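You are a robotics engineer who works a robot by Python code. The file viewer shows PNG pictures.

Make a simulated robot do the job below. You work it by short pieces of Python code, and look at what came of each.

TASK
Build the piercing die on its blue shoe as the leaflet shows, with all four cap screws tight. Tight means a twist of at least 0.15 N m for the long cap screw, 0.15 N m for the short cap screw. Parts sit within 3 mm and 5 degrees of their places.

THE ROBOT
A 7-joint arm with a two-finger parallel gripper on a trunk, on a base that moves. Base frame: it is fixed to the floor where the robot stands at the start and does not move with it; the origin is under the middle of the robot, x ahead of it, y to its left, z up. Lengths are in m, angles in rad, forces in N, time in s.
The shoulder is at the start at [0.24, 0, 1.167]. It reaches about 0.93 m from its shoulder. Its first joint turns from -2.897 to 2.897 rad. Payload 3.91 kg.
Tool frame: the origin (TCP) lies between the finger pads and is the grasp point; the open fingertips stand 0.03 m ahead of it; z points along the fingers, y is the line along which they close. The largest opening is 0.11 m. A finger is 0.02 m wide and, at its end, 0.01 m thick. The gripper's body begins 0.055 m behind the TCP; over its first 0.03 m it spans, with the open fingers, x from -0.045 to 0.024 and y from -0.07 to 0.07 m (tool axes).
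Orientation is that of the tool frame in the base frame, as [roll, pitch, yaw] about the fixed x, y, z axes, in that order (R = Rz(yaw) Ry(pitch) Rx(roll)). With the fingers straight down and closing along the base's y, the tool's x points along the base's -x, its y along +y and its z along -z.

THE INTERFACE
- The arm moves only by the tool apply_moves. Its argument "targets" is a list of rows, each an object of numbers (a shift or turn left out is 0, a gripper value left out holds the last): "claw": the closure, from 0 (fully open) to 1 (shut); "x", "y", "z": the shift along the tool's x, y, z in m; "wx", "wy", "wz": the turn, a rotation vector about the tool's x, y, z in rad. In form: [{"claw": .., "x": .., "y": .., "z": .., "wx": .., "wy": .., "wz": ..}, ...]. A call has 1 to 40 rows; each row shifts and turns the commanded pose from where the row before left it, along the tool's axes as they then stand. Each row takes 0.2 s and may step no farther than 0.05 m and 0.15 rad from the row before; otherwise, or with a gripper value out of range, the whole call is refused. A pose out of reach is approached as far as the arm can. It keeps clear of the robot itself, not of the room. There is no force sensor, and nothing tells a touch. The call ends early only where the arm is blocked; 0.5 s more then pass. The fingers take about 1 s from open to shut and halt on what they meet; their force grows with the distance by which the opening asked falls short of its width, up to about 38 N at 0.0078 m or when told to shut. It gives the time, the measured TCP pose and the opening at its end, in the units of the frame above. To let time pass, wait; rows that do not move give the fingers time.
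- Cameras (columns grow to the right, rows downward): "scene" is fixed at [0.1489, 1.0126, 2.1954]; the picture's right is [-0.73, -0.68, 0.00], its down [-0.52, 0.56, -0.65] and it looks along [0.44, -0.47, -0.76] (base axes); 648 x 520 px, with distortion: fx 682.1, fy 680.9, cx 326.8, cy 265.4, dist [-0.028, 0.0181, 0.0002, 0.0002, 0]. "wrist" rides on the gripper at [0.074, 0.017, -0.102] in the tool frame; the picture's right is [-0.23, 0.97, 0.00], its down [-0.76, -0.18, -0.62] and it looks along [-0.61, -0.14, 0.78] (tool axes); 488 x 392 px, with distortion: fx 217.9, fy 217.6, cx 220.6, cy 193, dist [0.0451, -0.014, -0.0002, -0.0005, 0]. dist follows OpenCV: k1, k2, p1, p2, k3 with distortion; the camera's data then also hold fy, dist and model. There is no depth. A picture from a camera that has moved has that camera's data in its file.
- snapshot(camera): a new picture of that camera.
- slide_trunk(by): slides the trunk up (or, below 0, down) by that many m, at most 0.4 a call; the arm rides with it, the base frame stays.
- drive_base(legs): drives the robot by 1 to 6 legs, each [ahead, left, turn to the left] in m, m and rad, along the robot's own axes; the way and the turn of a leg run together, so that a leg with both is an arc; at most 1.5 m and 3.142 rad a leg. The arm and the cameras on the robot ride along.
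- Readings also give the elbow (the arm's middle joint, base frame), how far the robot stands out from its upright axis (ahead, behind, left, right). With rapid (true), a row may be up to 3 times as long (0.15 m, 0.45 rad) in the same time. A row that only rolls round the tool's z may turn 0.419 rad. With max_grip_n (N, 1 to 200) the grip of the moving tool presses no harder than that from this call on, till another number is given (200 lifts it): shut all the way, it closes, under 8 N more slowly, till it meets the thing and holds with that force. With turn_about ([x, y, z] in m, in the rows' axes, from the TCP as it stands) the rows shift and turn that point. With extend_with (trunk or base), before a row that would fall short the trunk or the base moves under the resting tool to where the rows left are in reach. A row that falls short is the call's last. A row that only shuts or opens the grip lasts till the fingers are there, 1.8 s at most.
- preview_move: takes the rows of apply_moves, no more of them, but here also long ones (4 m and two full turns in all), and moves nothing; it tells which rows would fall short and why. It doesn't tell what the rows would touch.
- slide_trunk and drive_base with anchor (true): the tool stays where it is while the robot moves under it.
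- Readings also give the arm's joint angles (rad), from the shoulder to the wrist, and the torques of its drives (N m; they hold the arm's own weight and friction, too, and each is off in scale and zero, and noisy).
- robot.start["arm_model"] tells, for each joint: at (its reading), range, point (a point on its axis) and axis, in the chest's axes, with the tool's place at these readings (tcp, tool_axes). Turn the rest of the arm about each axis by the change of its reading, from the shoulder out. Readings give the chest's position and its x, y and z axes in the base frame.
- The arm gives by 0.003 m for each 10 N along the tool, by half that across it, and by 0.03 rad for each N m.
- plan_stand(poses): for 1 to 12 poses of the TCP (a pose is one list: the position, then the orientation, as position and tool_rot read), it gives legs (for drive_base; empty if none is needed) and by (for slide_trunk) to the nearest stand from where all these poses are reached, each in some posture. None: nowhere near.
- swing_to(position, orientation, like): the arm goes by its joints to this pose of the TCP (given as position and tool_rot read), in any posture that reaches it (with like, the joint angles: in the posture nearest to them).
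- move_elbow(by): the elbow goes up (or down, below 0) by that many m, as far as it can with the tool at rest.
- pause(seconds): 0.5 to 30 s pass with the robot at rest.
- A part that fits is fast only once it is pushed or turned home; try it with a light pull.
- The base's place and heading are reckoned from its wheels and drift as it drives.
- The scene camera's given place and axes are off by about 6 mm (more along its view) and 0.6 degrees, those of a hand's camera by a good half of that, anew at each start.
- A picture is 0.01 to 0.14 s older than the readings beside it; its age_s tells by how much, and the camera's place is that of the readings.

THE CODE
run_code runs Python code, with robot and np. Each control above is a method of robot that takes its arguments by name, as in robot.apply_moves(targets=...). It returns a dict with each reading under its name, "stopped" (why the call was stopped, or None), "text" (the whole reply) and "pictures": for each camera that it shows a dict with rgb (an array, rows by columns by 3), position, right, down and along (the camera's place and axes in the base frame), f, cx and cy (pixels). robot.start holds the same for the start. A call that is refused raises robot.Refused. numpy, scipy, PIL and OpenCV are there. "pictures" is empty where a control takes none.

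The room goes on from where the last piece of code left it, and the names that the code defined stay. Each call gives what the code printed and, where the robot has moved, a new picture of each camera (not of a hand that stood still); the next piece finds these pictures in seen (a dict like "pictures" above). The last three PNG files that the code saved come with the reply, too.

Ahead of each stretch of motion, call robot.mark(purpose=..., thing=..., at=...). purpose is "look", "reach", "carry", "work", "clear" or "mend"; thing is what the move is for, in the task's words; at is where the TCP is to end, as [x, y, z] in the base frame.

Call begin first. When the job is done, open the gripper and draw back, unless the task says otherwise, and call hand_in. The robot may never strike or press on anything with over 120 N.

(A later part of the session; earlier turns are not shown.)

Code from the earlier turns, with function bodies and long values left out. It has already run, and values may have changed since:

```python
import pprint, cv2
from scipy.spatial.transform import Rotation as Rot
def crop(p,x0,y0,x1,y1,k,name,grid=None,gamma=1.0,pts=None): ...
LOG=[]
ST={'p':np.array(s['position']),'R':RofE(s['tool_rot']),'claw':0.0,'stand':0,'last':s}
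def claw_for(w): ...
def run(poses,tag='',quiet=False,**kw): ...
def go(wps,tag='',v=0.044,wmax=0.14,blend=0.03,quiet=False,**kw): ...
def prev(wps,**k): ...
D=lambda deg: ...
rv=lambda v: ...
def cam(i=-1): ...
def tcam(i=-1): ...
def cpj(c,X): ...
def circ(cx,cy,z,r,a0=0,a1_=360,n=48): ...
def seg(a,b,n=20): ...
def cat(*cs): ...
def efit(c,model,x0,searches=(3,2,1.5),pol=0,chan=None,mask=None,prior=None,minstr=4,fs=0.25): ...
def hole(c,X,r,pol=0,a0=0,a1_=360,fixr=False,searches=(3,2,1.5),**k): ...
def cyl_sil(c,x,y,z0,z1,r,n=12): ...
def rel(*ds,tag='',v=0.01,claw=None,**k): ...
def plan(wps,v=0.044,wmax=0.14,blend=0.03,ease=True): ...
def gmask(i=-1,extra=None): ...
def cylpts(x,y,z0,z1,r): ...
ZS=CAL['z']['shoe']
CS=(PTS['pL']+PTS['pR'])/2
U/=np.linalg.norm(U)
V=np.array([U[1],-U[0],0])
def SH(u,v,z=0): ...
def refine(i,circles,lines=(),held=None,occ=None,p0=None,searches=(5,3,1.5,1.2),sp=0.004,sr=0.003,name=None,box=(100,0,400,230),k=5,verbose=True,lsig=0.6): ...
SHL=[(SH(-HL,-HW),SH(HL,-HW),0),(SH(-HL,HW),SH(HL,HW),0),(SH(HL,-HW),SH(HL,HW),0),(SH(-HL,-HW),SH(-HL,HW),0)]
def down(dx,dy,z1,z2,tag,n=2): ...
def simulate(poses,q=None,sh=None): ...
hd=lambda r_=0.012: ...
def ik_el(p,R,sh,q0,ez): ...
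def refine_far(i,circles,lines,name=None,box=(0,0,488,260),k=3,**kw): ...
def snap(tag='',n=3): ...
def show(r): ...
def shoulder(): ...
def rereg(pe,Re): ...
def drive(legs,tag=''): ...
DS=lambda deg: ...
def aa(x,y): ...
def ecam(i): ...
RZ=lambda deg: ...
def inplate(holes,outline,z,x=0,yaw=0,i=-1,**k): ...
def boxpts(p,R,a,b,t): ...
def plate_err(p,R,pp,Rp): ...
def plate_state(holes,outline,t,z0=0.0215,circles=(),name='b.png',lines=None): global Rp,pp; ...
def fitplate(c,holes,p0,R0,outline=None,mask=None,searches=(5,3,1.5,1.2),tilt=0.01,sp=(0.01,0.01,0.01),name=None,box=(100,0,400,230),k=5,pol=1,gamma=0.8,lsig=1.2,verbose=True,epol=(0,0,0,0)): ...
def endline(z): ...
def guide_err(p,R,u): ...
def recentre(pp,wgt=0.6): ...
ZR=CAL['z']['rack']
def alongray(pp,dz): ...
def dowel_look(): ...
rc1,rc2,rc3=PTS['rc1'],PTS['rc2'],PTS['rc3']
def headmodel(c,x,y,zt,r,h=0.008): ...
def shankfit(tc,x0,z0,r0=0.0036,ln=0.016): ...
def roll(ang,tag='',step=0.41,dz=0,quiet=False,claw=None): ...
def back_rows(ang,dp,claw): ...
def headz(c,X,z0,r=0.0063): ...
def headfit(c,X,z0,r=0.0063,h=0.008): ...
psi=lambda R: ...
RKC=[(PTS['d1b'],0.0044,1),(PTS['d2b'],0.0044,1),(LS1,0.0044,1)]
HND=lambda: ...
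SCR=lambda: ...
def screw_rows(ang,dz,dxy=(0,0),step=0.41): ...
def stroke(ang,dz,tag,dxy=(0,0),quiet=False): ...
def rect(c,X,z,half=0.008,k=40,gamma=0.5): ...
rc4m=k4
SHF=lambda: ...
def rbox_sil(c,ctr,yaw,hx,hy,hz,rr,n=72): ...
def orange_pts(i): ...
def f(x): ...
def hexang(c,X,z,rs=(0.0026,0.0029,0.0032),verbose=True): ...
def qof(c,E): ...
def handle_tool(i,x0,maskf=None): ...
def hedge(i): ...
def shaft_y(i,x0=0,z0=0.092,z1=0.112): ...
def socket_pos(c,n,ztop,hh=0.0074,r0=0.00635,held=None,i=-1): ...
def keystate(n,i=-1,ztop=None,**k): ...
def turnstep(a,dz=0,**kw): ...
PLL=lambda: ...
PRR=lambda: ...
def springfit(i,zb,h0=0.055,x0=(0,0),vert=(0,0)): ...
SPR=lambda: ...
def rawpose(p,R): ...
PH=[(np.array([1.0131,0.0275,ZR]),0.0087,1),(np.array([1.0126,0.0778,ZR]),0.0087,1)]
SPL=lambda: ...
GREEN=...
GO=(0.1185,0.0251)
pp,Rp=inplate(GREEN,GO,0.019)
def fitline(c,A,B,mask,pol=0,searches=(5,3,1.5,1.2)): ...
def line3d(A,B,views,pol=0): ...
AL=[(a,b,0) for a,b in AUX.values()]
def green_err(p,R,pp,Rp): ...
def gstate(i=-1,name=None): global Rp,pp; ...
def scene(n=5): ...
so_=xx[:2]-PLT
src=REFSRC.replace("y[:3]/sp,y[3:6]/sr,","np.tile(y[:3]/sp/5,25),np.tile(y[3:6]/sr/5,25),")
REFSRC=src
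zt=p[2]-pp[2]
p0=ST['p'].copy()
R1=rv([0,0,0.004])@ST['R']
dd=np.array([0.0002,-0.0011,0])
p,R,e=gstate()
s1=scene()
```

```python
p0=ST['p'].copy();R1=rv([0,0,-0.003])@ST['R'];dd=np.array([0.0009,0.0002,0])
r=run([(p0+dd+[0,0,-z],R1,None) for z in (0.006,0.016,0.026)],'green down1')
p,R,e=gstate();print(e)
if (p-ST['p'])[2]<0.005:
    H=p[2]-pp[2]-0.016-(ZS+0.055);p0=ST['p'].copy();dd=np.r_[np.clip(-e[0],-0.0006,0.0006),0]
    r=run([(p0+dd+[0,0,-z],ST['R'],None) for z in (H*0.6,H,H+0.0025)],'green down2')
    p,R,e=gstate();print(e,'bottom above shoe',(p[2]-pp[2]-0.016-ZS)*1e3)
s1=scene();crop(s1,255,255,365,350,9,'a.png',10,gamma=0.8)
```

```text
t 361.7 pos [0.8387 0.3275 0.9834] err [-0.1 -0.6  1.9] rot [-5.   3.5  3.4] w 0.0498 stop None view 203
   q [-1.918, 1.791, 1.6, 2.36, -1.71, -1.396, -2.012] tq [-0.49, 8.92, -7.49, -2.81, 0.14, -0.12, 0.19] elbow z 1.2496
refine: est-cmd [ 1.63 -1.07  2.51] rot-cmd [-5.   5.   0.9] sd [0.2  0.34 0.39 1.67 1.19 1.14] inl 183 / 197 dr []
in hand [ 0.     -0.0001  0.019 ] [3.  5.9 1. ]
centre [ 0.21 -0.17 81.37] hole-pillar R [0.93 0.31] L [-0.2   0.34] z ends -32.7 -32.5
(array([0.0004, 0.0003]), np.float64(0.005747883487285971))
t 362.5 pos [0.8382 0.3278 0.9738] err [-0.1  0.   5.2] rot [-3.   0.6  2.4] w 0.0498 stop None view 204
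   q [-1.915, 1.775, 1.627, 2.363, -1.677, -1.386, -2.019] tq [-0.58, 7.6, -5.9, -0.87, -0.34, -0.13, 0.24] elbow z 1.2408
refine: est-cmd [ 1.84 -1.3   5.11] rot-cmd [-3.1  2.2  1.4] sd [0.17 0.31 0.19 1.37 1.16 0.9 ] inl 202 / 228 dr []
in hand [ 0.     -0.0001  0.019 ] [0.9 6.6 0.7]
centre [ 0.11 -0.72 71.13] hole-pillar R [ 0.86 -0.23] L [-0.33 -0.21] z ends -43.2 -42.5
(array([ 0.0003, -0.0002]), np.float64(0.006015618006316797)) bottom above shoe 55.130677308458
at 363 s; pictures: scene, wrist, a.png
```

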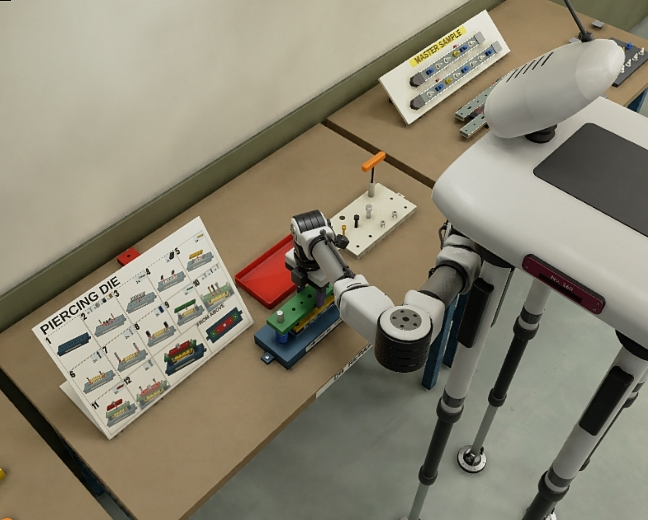

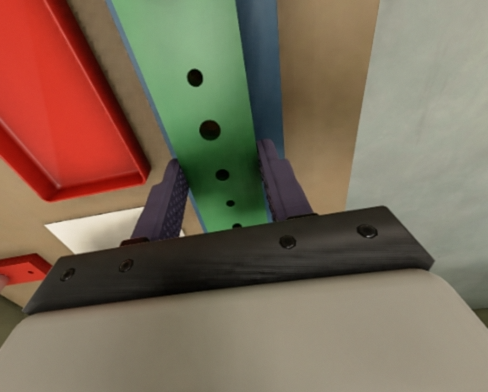

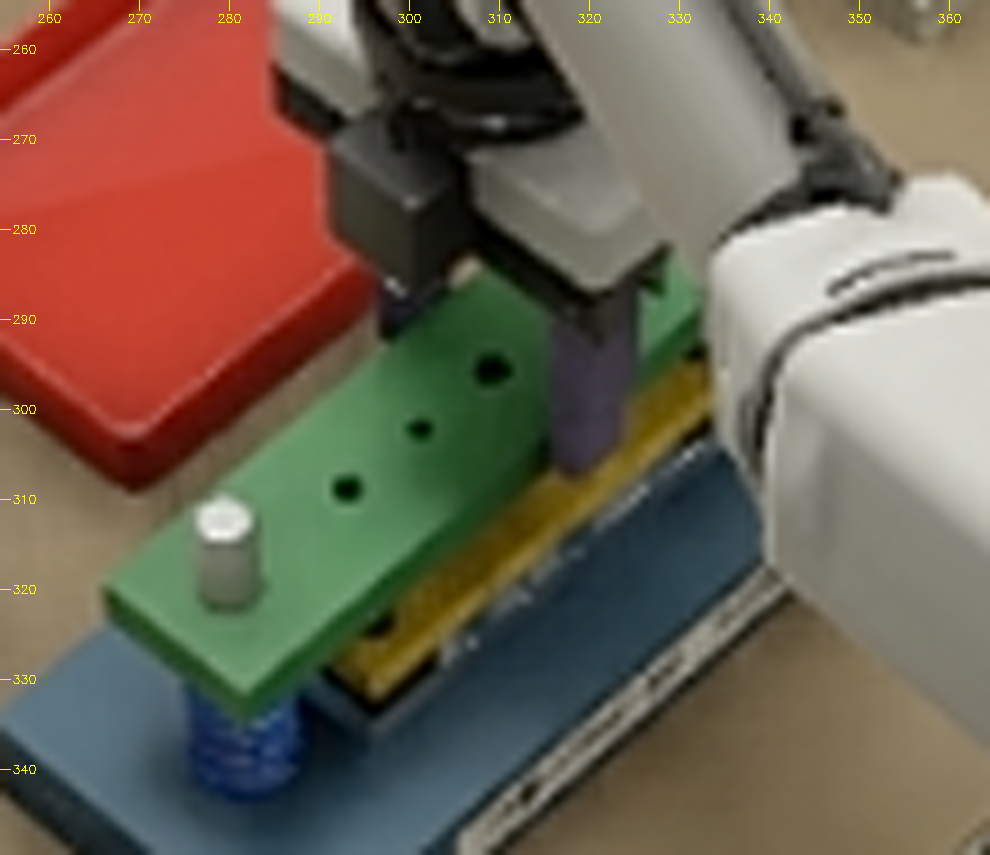

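```python
robot.mark(purpose="clear",thing="green plate",at=[0.84,0.327,1.03])
p0=ST['p']+[0,0,0.002]
r=run([(p0,ST['R'],None),(p0,ST['R'],claw_for(0.066)),(p0+[0,0,0.02],ST['R'],None),(p0+[0,0,0.055],ST['R'],None)],'green left')
ZG=ZS+0.071
BG=np.c_[-U,V,[0,0,1]]
GRN=lambda:boxpts(SH(0,0,0.071),BG,0.1195,0.026,0.016)
OC4=[GRN,PLL,PRR,SPR,SPL]
p,R,c=refine(-1,[],SHL+AL,occ=OC4,name='a.png',box=(0,0,488,260),k=3,lsig=0.3,searches=(3,2,1.2))
pg,Rg=fitplate(c,GREEN[1:6],SH(0,0,0.071),BG,GO,gmask(-1,[cpj(c,PLL())]),tilt=0.004,sp=(0.003,0.003,0.001))
print('green centre - shoe',((pg-CS)*1e3).round(2),'yaw',(Rot.from_matrix(Rg@BG.T).as_rotvec()*1e3).round(1))
robot.mark(purpose="reach",thing="gold punch",at=[0.9622,0.078,0.934])
tg=np.array([0.9612,0.0785,0.97])
wps=[(np.array([0.86,0.30,1.04]),None,claw_for(0.032)),(tg+[-0.015,0.03,0.06],D(270),None),(tg,D(270),None)]
q=simulate(plan(wps));prev(wps+[(tg-[0,0,0.04],None,None)])
```

```text
t 364.2 pos [0.8388 0.3275 1.0299] err [ 0.4 -0.3  4.3] rot [-3.   0.6  2.4] w 0.0657 stop None view 205
   q [-1.939, 1.845, 1.477, 2.342, -1.834, -1.447, -1.986] tq [-0.06, 7.67, -4.97, -3.51, -0.06, -0.3, 0.23] elbow z 1.2683
refine: est-cmd [ 2.63 -0.77  4.12] rot-cmd [-2.7  3.   1.3] sd [0.28 0.4  0.27 1.79 1.49 0.85] inl 236 / 246 dr []
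plate p [0.8402 0.3267 0.9544] drot(mrad) [0.2 0.3 5.7] sd [0.04 0.07 0.21 3.96 3.36 0.93] inl 208 / 208 dia [ 7.87 12.33  9.24  6.04  7.6 ] outline [0.   0.02]
green centre - shoe [ 0.08 -0.3  70.79] yaw [ 0.3 -0.2  5.7]
sim q [-1.04  1.89  1.71  2.25 -1.74 -1.26 -2.73] elbow [0.79  0.38  1.278] min clear [0.323 0.276 0.253 0.233 0.151 0.227] err 0.0
9 every row is in reach
at 364 s; pictures: scene, wrist, a.png
```

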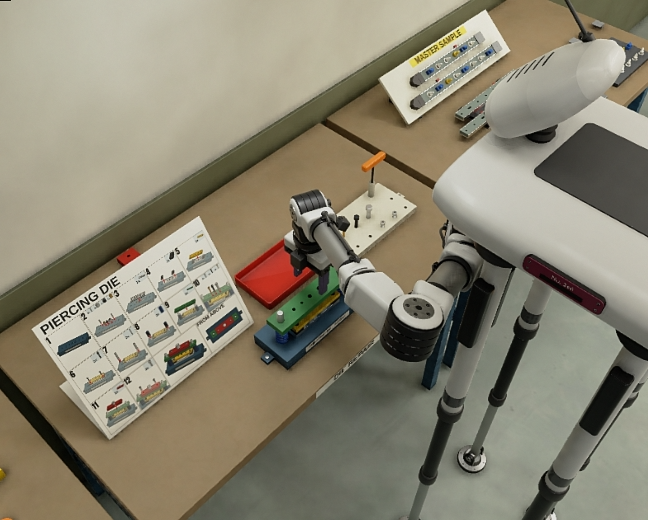

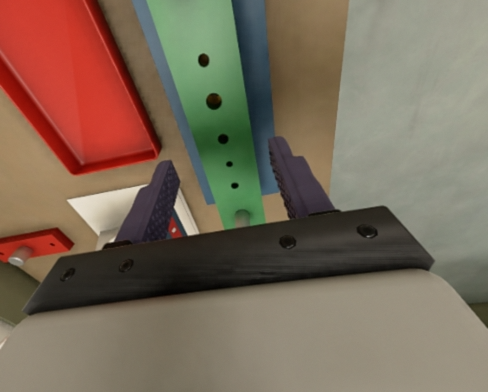

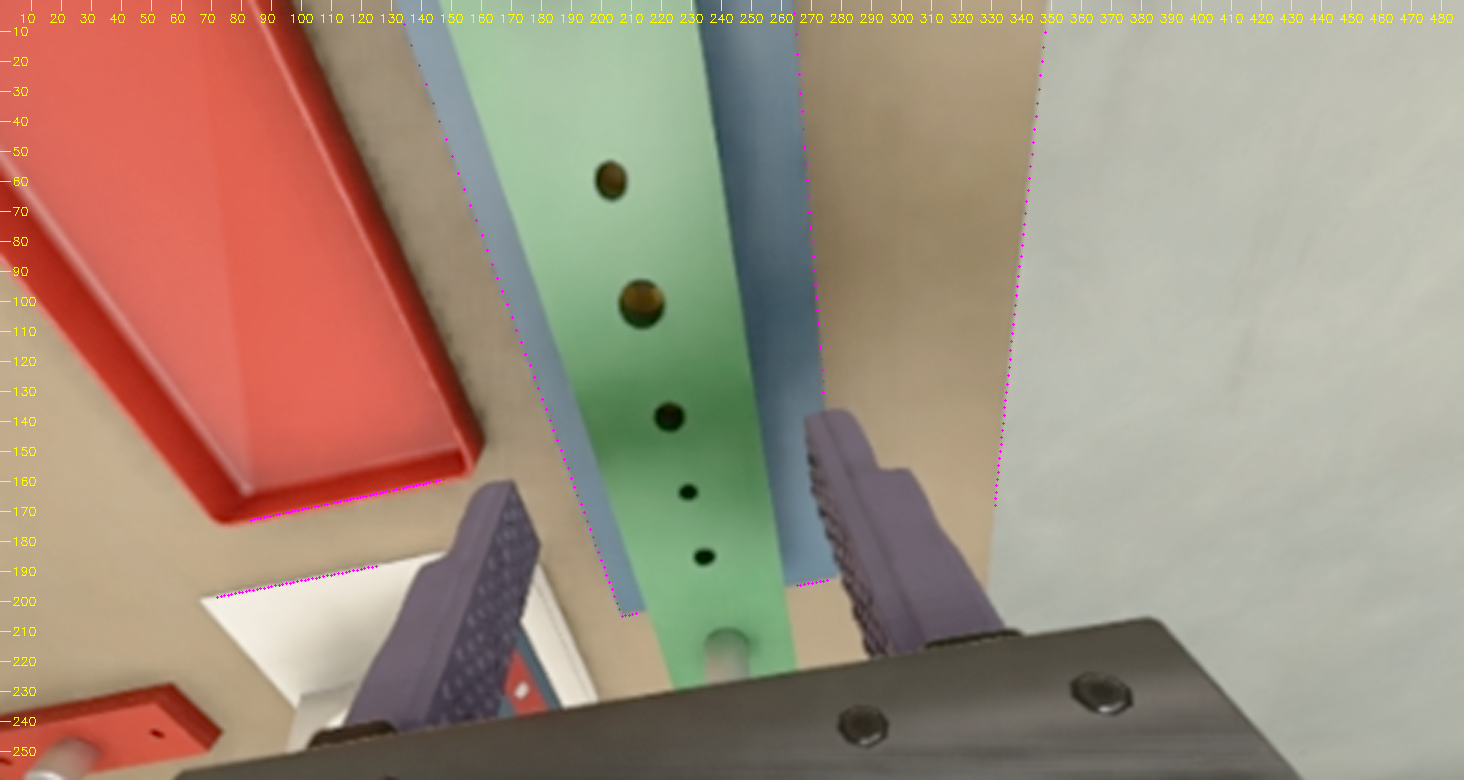

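```python
GP=lambda u:pg+Rg@np.array([-u,0,0])   # point on the green plate's top, u along +y
wps=[(np.array([0.86,0.30,1.04]),None,claw_for(0.032)),(tg+[-0.015,0.03,0.06],D(263),None),(tg,D(262),None)]
r=go(wps,'gold hover')
PUN={'gold':np.array([0.9625,0.0777]),'black':np.array([0.963,0.0275]),'silver':np.array([0.9634,-0.0227])}
PO=[(lambda X=X:cylpts(*X,ZR,0.91,0.009)) for X in PUN.values()]
RKL3=[(rc1,rc1+(rc2-rc1)*0.6,0),(rc1,rc3,0),(rc3,rc3+(rc4m-rc3)*0.6,0)]
p,R,c=refine(-1,RKC[:2]+PH,RKL3,occ=[HND,SHF]+PO,name='a.png',box=(0,0,488,260),k=3);print(p)
def punchfit(c,X,rh,rs,zt=0.9089,h=0.008):
    a=np.degrees(np.arctan2(c['position'][1]-X[1],c['position'][0]-X[0]))
    def m(y):
        return cat(*cyl_sil(c,y[0],y[1],y[2]-h+0.001,y[2]-0.001,y[3],5)[0],circ(y[0],y[1],y[2],y[3],a+100,a+260,20),*cyl_sil(c,y[0],y[1],ZR+0.006,ZR+0.02,y[4],6)[0],circ(y[0],y[1],ZR,y[4]+0.0006,a-70,a+70,14))
    xx,inf=efit(c,m,[*X,zt,rh,rs],searches=(4,2,1.5));print('punch',xx,'rms %.2f'%inf['rms'],inf['n'],inf['N']);return xx,inf
xx,inf=punchfit(c,PUN['gold'],0.0057,0.0025)
crop(c,190,100,260,170,13,'b.png',10,gamma=0.9,pts=inf['uv'])
```

```text
t 366.4 pos [0.9605 0.0789 0.9754] err [-0.7  0.4  5.4] rot [-1.1  6.8  1.5] w 0.032 stop None view 206
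   q [-1.056, 1.819, 1.663, 2.243, -1.719, -1.347, -2.594] tq [-0.92, 8.0, -5.05, -1.46, 0.16, -0.06, 0.18] elbow z 1.2544
refine: est-cmd [ 1.11 -1.58  5.67] rot-cmd [ 1.  13.1  1.9] sd [0.28 0.25 0.14 2.25 2.46 0.7 ] inl 258 / 267 dr [-0.03  0.1  -0.2  -0.3 ]
[0.9623 0.0769 0.9757]
punch [0.9626 0.0775 0.9083 0.0058 0.003 ] rms 0.13 54 56
at 366 s; pictures: scene, wrist, a.png, b.png
```

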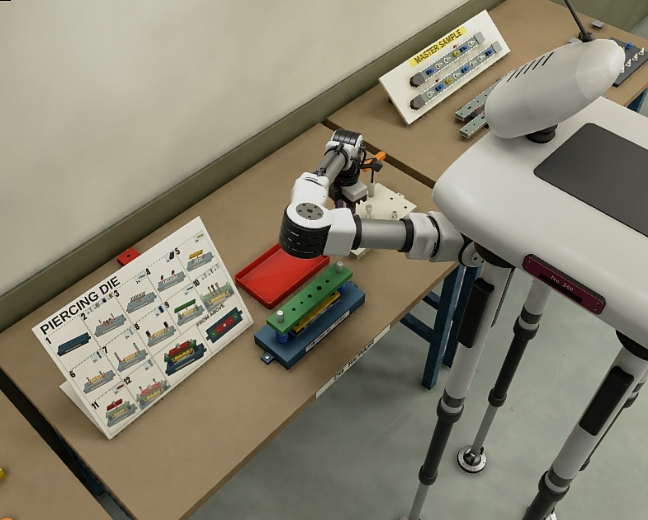

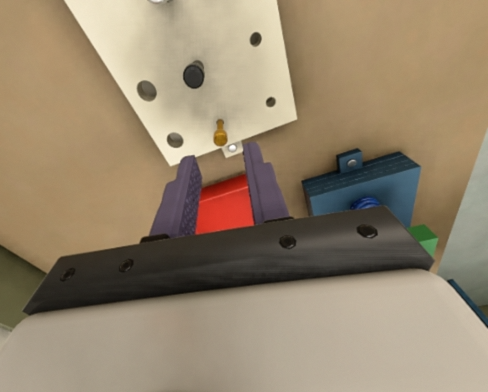

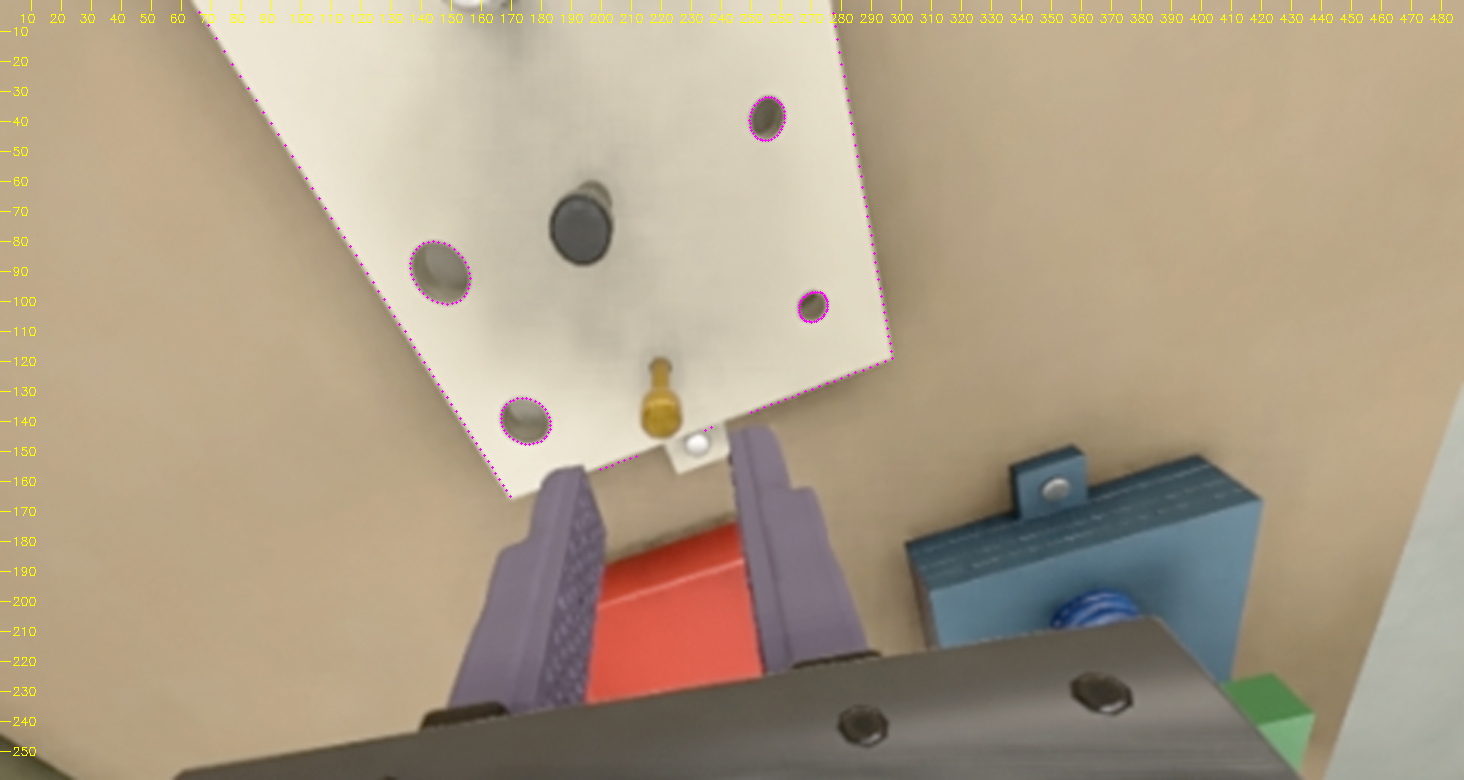

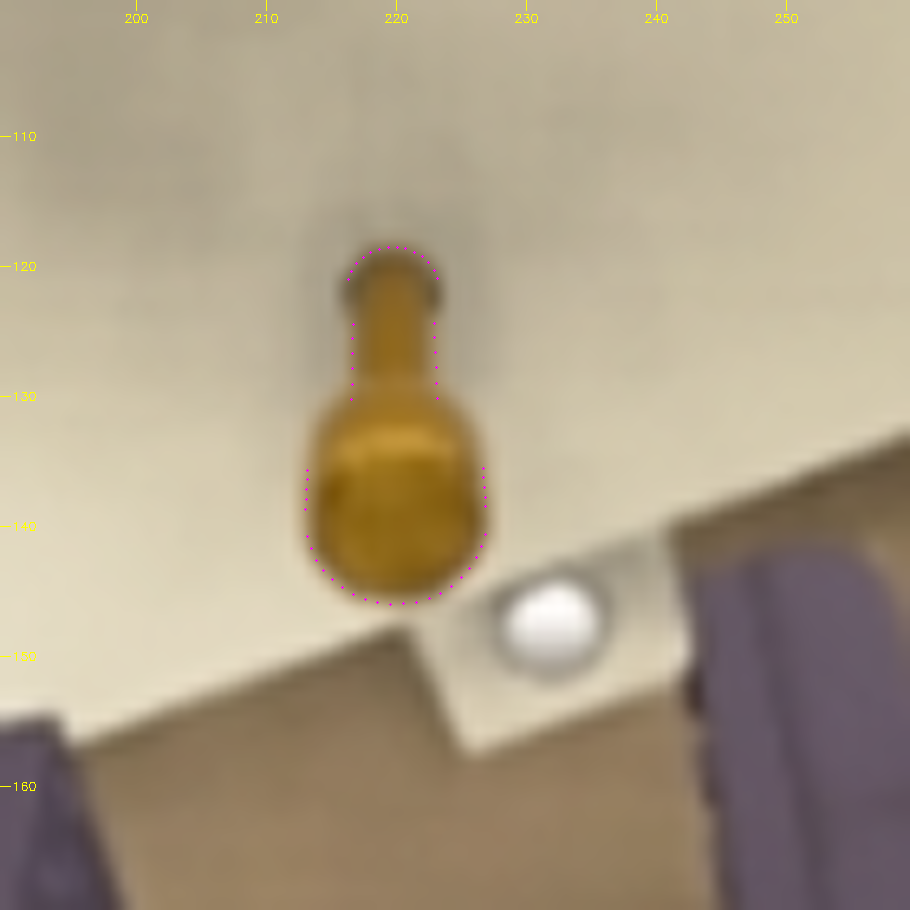

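```python
def pick_pin(name,X,zt,rh,p,R,depth=0.0065,lift=0.04,circles=None,lines=None,occ=None,rs=None):
    circles=RKC[:2]+PH if circles is None else circles;lines=RKL3 if lines is None else lines;occ=[HND,SHF]+PO if occ is None else occ
    d=(X-(p+R@np.array([0,-0.0002,0.028]))[:2])*1e3;H=(p[2]-(zt-depth+0.031))*1e3
    r=down(d[0],d[1],H*0.5,H,name+' grasp',n=2)
    p,R,c=refine(-1,circles,lines,occ=occ,p0=LOG[-1]['p']);tc=tcam();z=p[2]-zt
    xx,inf=efit(tc,lambda y:circ(y[0],y[1],z,y[2],100,290,24),[0,0,rh],searches=(4,2,1.5));print('head in tool',xx,z,inf['rms'],inf['n'])
    crop(tc,180,115,260,190,11,'a.png',10,gamma=0.8,pts=inf['uv'])
    assert inf['n']>=18 and np.hypot(*xx[:2])<0.0035 and abs(xx[2]-rh)<0.001
    dz=np.clip(z-(0.031-depth),-0.002,0.003);dz=dz if abs(dz)>0.0008 else 0
    pp_=ST['p']+ST['R']@np.array([xx[0] if abs(xx[0])>0.0008 else 0,xx[1]+0.0003,dz])
    r=run([(pp_,ST['R'],1.0),(pp_,ST['R'],None)],name+' closed')
    assert 2*rh-0.004<r['gripper_width']<2*rh+0.001
    p,R,c=refine(-1,circles,lines,occ=occ,p0=LOG[-1]['p']);tc=tcam();z=p[2]-zt
    xb,inf=efit(tc,lambda y:circ(y[0],y[1],p[2]-ZR,y[2],-70,100,24),[0,0,rs+0.0006],searches=(3,1.5),pol=-1);v=R.T@[0,0,-1]
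    print('head top z_tool',z,'rack hole in tool',xb,inf['n'],'vertical',v)
    return pp_,z,xb,v
pp_,zh,xb,v=pick_pin('gold',xx[:2],0.9085,0.0057,p,R,rs=0.0028)
robot.mark(purpose="carry",thing="gold punch",at=[0.8398,0.357,0.987])
r=go([(pp_+[0,0,0.012],None,None),(pp_+[0,0,0.05],None,None)],'gold lifted',v=0.025)
tc=tcam();xx,inf=shankfit(tc,xb[0],zh+0.054,r0=0.0027,ln=0.02);print(xx,inf['rms'],inf['n'],'length',xx[1]-zh)
crop(tc,190,110,250,180,12,'b.png',10,gamma=0.8,pts=inf['uv'])
```

```text
t 367.4 pos [0.9597 0.0794 0.9319] err [-2.   0.4  4.6] rot [-1.1  6.8  1.5] w 0.032 stop None view 207
   q [-1.033, 1.772, 1.766, 2.241, -1.618, -1.293, -2.616] tq [-1.16, 9.24, -5.2, -1.1, 0.04, -0.09, 0.29] elbow z 1.2326
refine: est-cmd [ 0.2  -2.64  4.52] rot-cmd [-1.4 12.3  2. ] sd [0.16 0.14 0.11 2.1  2.18 0.69] inl 222 / 225 dr [ 0.05  0.14 -0.23 -0.17]
head in tool [-0.0011 -0.001   0.0058] 0.023355376960516927 0.14669588270000467 23
t 368.0 pos [0.9614 0.0793 0.9331] err [-1.1 -0.8  4.6] rot [-1.1  6.8  1.5] w 0.0107 stop None view 208
   q [-1.035, 1.773, 1.765, 2.239, -1.621, -1.295, -2.611] tq [-0.53, 8.98, -5.22, -1.87, -0.02, -0.19, 0.25] elbow z 1.2338
refine: est-cmd [ 0.43 -2.66  3.89] rot-cmd [-2.7 12.7  2. ] sd [0.15 0.13 0.11 1.89 2.04 0.65] inl 249 / 252 dr [ 0.11  0.1  -0.24 -0.23]
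head top z_tool 0.023869314168263767 rack hole in tool [-0.0007 -0.0005  0.0039] 24 vertical [-0.0044 -0.0122  0.9999]
t 369.3 pos [0.9601 0.0808 0.9823] err [-2.4  0.8  3.8] rot [-0.2  5.7  4.5] w 0.0105 stop None view 209
   q [-1.068, 1.833, 1.644, 2.244, -1.74, -1.353, -2.583] tq [0.55, 7.44, -5.02, -2.26, 0.0, -0.21, 0.28] elbow z 1.2607
[-0.0005  0.0806  0.0029  0.0023] 0.08213635791283404 38 length 0.05672193285570255
at 369 s; pictures: scene, wrist, a.png, b.png
```

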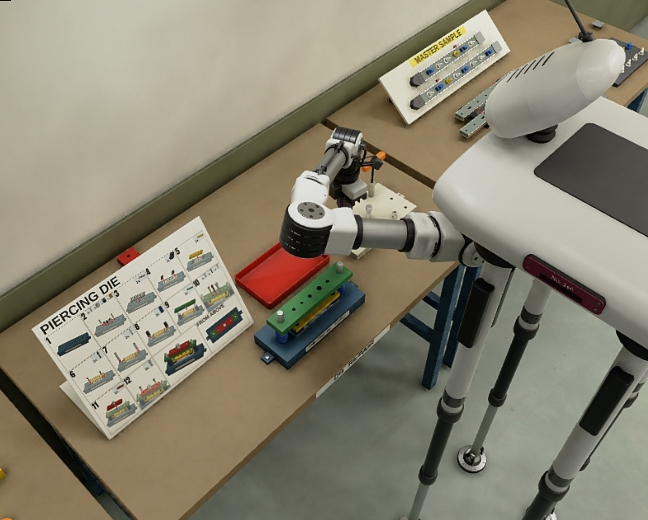

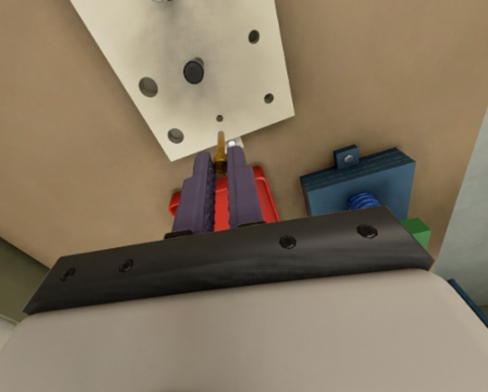

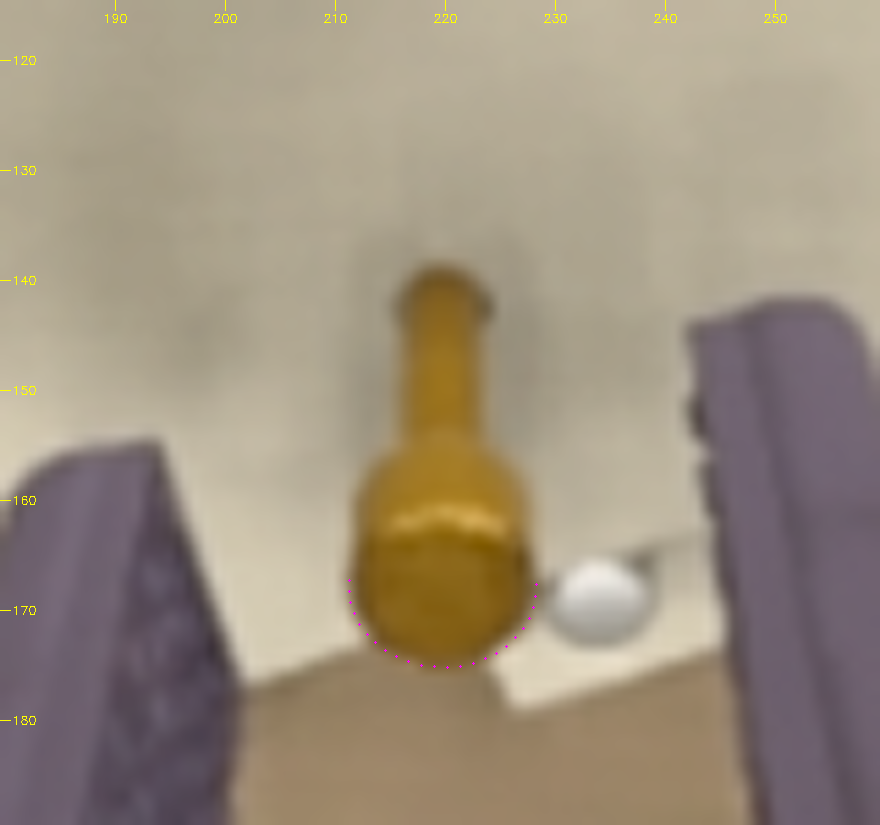

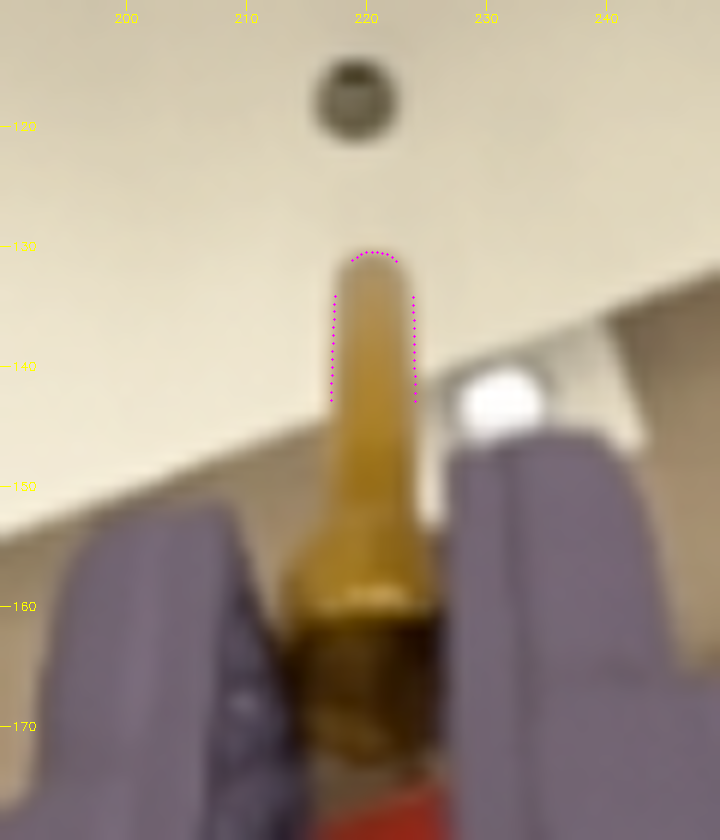

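```python
tipN=np.array([-0.0002,-0.0004,0.0794])
GH={u:(GP(u),r_,1) for u,r_ in ((-0.05615,0.0039),(-0.02807,0.0061),(0.004,0.0046),(0.03003,0.003),(0.05615,0.0039))}
GL=[(pg+Rg@np.array([-0.115,s*0.0251,0]),pg+Rg@np.array([0.115,s*0.0251,0]),0) for s in (1,-1)]
def pinstate(u,tipN,free,held,name=None,occx=()):
    p,R,c=refine(-1,[GH[k] for k in free],SHL+AL,held=held,occ=[],name=name,box=(100,0,400,230),k=4,lsig=0.6,searches=(4,2,1.2),p0=LOG[-1]['p']+[0.002,-0.0005,0]) if False else refine2(-1,[GH[k] for k in free],held,name,occx)
    tip=p+R@tipN;print('tip',tip,'hole-tip mm',((GP(u)-tip)*1e3).round(2));return p,R,c,tip
def refine2(i,circles,held,name=None,occx=()):
    # shoe lines are masked by the green plate, the plate's own holes and edges are not
    c0=cam(i);lines=[]
    gm=cv2.convexHull(cpj(c0,np.vstack([GRN()])).clip(-2000,2000).astype(np.float32))
    for (A,B,pl) in SHL+AL:
        X=seg(A,B,60)[0];uv=cpj(c0,X);ins=np.array([cv2.pointPolygonTest(gm,(float(a),float(b)),True)>-5 for a,b in uv])
        idx=np.where(~ins)[0]
        if len(idx)<8: continue
        for run_ in np.split(idx,np.where(np.diff(idx)>1)[0]+1):
            if len(run_)>=8: lines.append((X[run_[0]],X[run_[-1]],pl))
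    return refine(i,circles,lines+GL,held=held,occ=[PLL,PRR]+list(occx),name=name,box=(100,0,400,230),k=4,lsig=0.6,searches=(4,2,1.2),p0=LOG[i]['p']+[0.002,-0.0005,0])
tg=np.r_[GP(0.03003)[:2]+[-0.002,0.001],ZG+0.0794+0.001]
wps=[(np.array([0.94,0.15,1.04]),None,None),(np.array([0.865,0.335,1.055]),DS(268),None),(tg+[0,0,0.012],DS(270),None),(tg,DS(270),None)]
r=go(wps,'gold hover hole')
HN=[cylpts(0,0,0.023,0.033,0.006),cylpts(0,0,0.03,0.082,0.003)]
snap('g',5)
p,R,c,tip=pinstate(0.03003,tipN,(-0.05615,-0.02807,0.004),HN,name='a.png')
crop(c,200,110,245,155,20,'b.png',5,gamma=0.8,pts=np.r_[cpj(c,circ(*GP(0.03003),0.003,n=24)[0]),cpj(tcam(),circ(*tipN,0.0023,-40,70,8)[0])])
```

```text
t 371.5 pos [0.8347 0.3539 1.0384] err [-3.1 -3.9  3.4] rot [-4.   5.6 -2.6] w 0.0105 stop None view 210
   q [-1.963, 1.77, 1.435, 2.283, -1.817, -1.546, -1.906] tq [0.58, 8.27, -4.68, -2.9, 0.16, -0.12, 0.19] elbow z 1.2469
refine: est-cmd [-0.08 -4.44  3.4 ] rot-cmd [-8.2  8.2 -4. ] sd [0.11 0.12 0.18 1.39 0.99 0.74] inl 432 / 441 dr [0.06 0.03 0.02]
tip [0.8375 0.3529 0.959 ] hole-tip mm [ 2.33  3.89 -4.61]
at 372 s; pictures: scene, wrist, a.png, b.png
```

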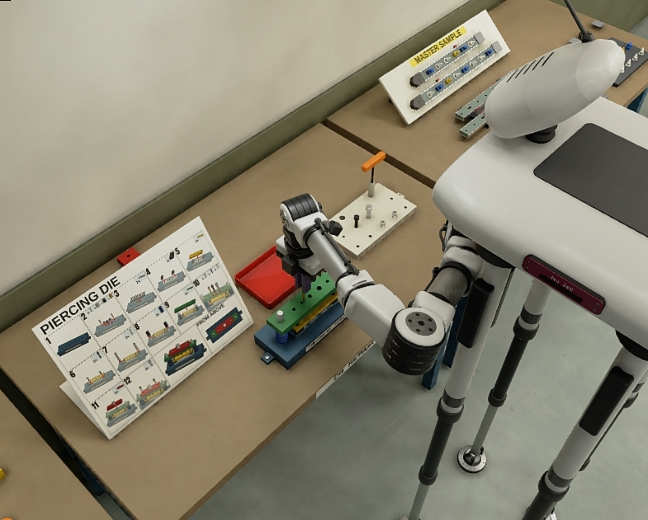

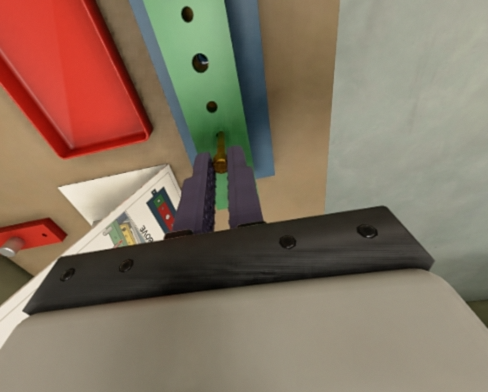

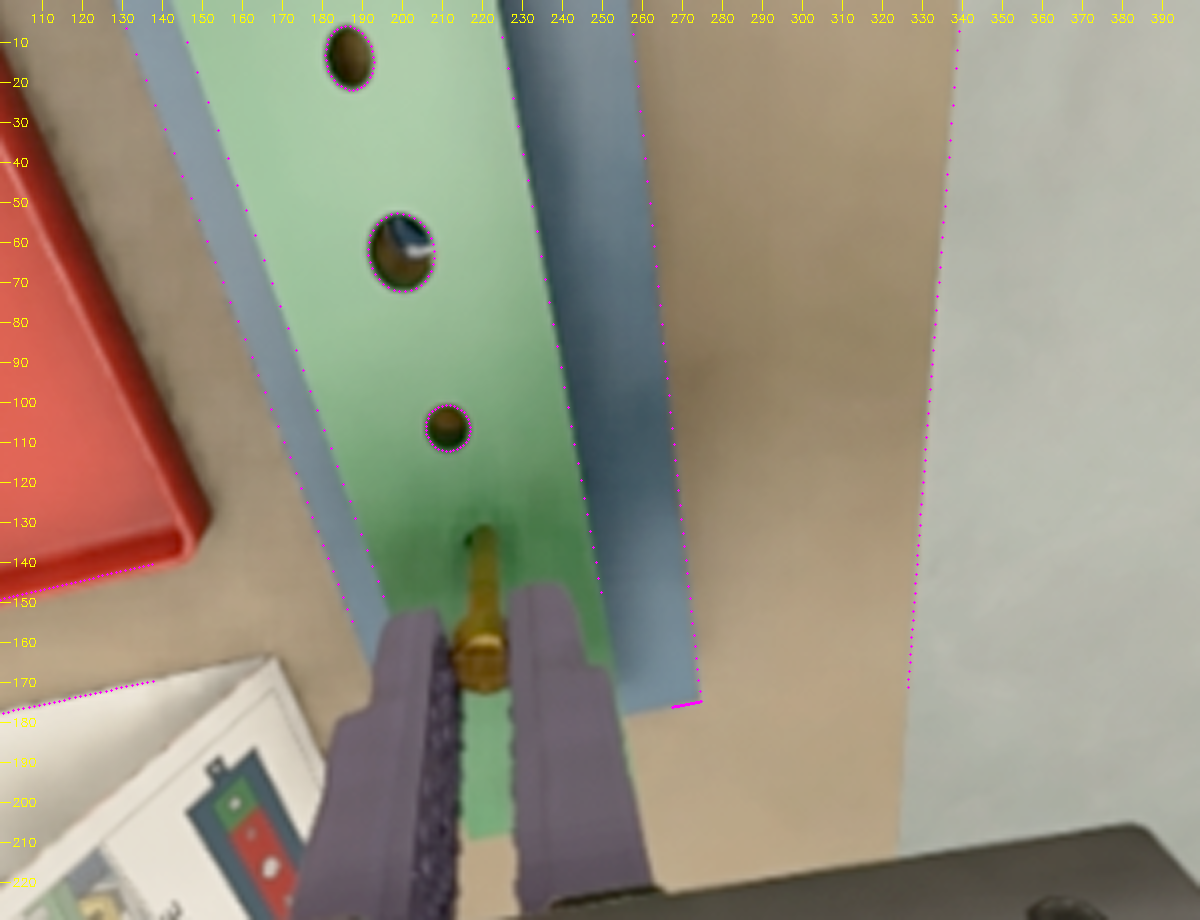

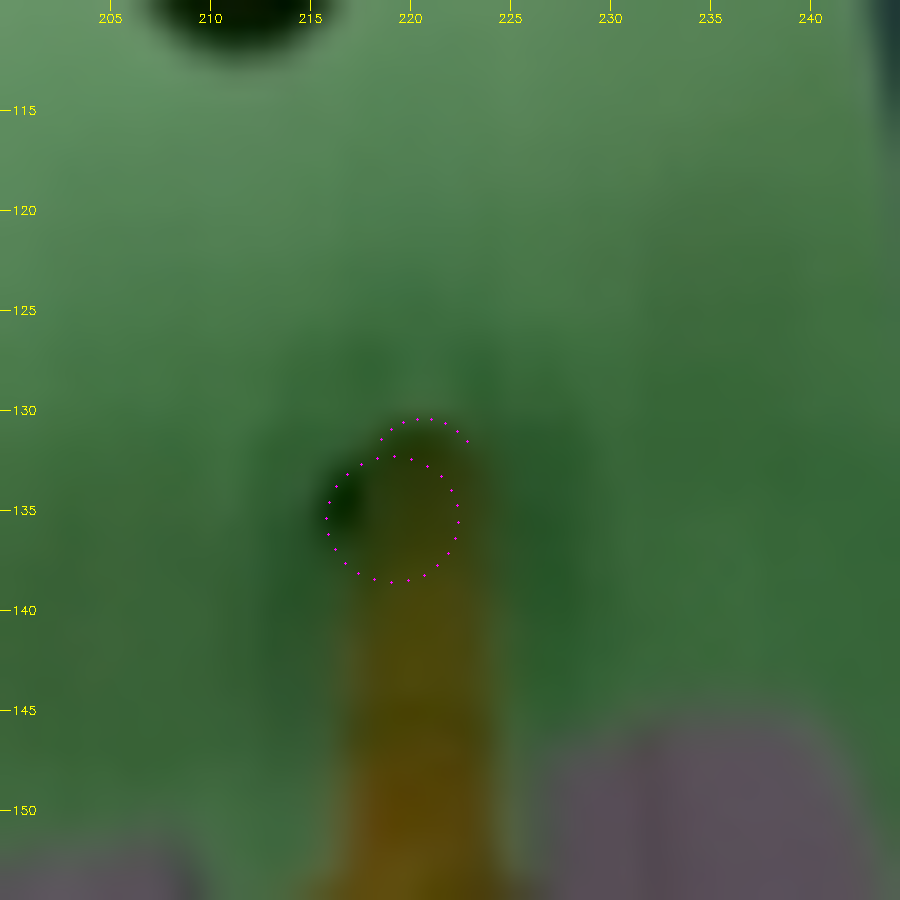

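```python
r=rel((2.0,3.5,-2.0),tag='gold adj')
p,R,c,tip=pinstate(0.03003,tipN,(-0.05615,-0.02807,0.004),HN)
crop(c,200,110,245,155,20,'b.png',5,gamma=0.8,pts=np.r_[cpj(c,circ(*GP(0.03003),0.003,n=24)[0]),cpj(tcam(),circ(*tipN,0.0023,-40,70,8)[0])])
```

```text
t 372.2 pos [0.8378 0.359  1.0364] err [-2.  -2.2  3.4] rot [-2.   5.6 -2.6] w 0.0105 stop None view 212
   q [-1.958, 1.766, 1.445, 2.267, -1.806, -1.545, -1.897] tq [-0.64, 7.68, -5.12, -2.5, 0.18, -0.19, 0.22] elbow z 1.2422
refine: est-cmd [ 0.89 -2.89  2.64] rot-cmd [-5.8  9.  -3.5] sd [0.12 0.11 0.27 1.41 1.04 0.79] inl 416 / 430 dr [0.08 0.07 0.01]
tip [0.8404 0.3581 0.9562] hole-tip mm [-0.57 -1.35 -1.85]
at 372 s; pictures: scene, wrist, b.png
```

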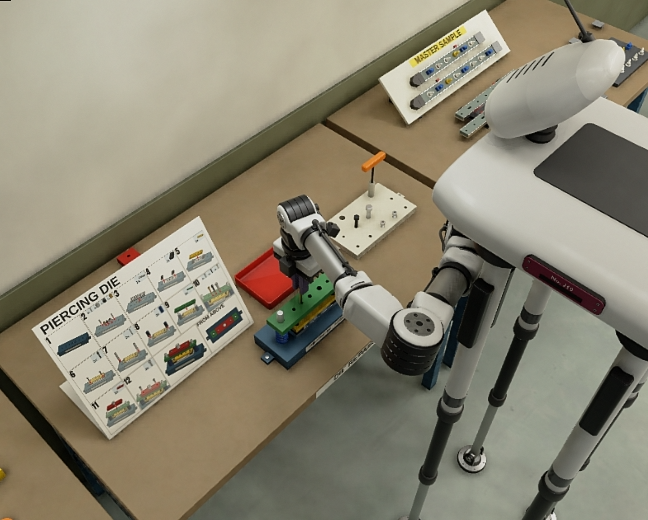

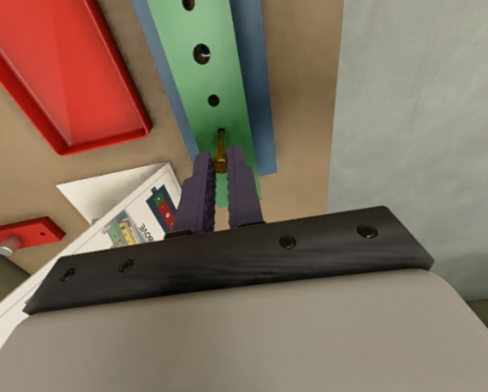

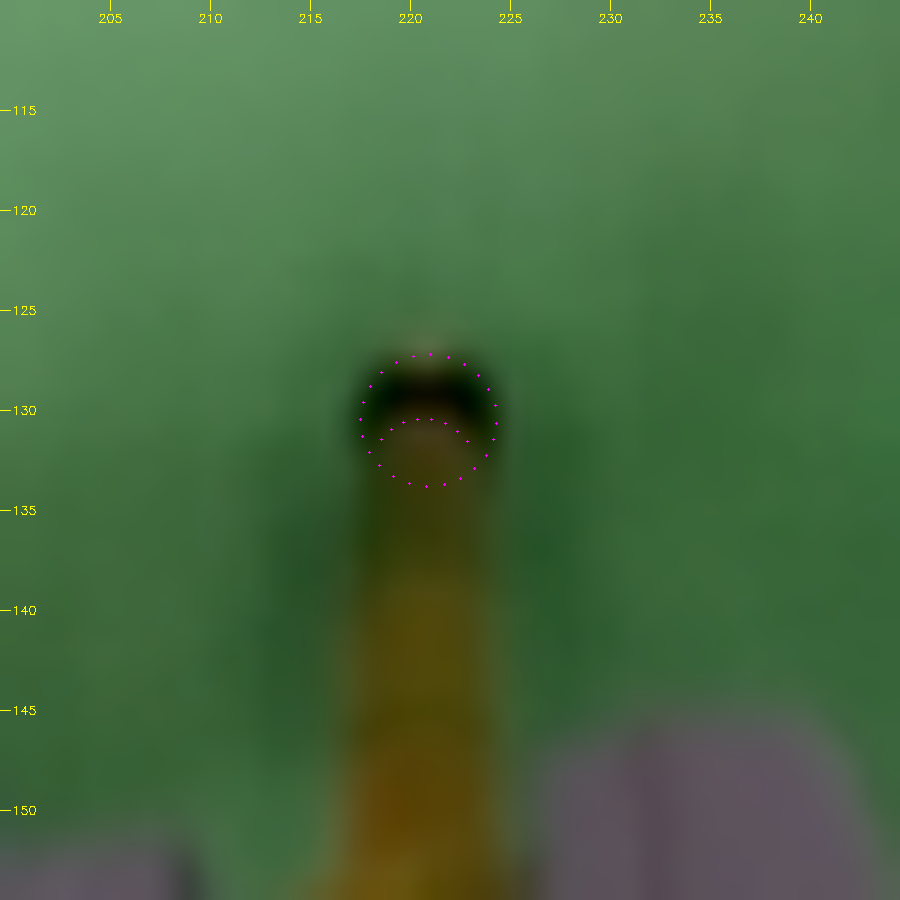

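```python
def align(u,tipN,free,held,tol=0.55,nmax=3,gain=0.9,occx=()):
    for k in range(nmax):
        p,R,c,tip=pinstate(u,tipN,free,held,occx=occx);d=(GP(u)-tip)*1e3
        if np.hypot(*d[:2])<tol or k==nmax-1: return p,R,c,tip,d
        rel((d[0]*gain,d[1]*gain,min(0,d[2]+2.0)),tag='adj',quiet=True)
p,R,c,tip,d=align(0.03003,tipN,(-0.05615,-0.02807,0.004),HN)
crop(c,200,110,245,155,20,'a.png',5,gamma=0.8,pts=np.r_[cpj(c,circ(*GP(0.03003),0.003,n=24)[0]),cpj(tcam(),circ(*tipN,0.0023,-40,70,8)[0])])
if np.hypot(*d[:2])<0.8:
    e0=(p-ST['p'])[2]
    r=down(d[0]*0.5,d[1]*0.5,1.5,-d[2]+4.5,'gold in1',n=2)
    p,R,c,tip=pinstate(0.03003,tipN,(-0.05615,-0.02807,0.004),HN);print('rise of error',((p-ST['p'])[2]-e0)*1e3)
    crop(c,200,110,245,180,14,'b.png',5,gamma=0.8)
```

```text
refine: est-cmd [ 0.89 -2.89  2.64] rot-cmd [-5.8  9.  -3.5] sd [0.12 0.11 0.27 1.41 1.04 0.79] inl 416 / 430 dr [0.08 0.07 0.01]
tip [0.8404 0.3581 0.9562] hole-tip mm [-0.57 -1.35 -1.85]
refine: est-cmd [ 0.35 -2.72  2.75] rot-cmd [-6.3  8.6 -3.7] sd [0.12 0.11 0.25 1.4  1.03 0.77] inl 419 / 429 dr [ 0.09  0.03 -0.01]
tip [0.8393 0.357  0.9564] hole-tip mm [ 0.45 -0.27 -1.96]
t 373.7 pos [0.8381 0.3581 1.0287] err [-1.4 -1.9  2.2] rot [-7.   5.5 -1.6] w 0.0105 stop None view 214
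   q [-1.955, 1.758, 1.461, 2.272, -1.792, -1.539, -1.901] tq [0.11, 8.22, -5.14, -2.99, 0.29, -0.18, 0.3] elbow z 1.238
refine: est-cmd [ 0.9  -2.27  2.25] rot-cmd [-8.9  9.6 -3.5] sd [0.11 0.1  0.24 1.36 1.01 0.76] inl 413 / 429 dr [0.09 0.05 0.02]
tip [0.84   0.3571 0.9494] hole-tip mm [-0.25 -0.37  5.  ]
rise of error -0.5027536678474664
at 374 s; pictures: scene, wrist, a.png, b.png
```

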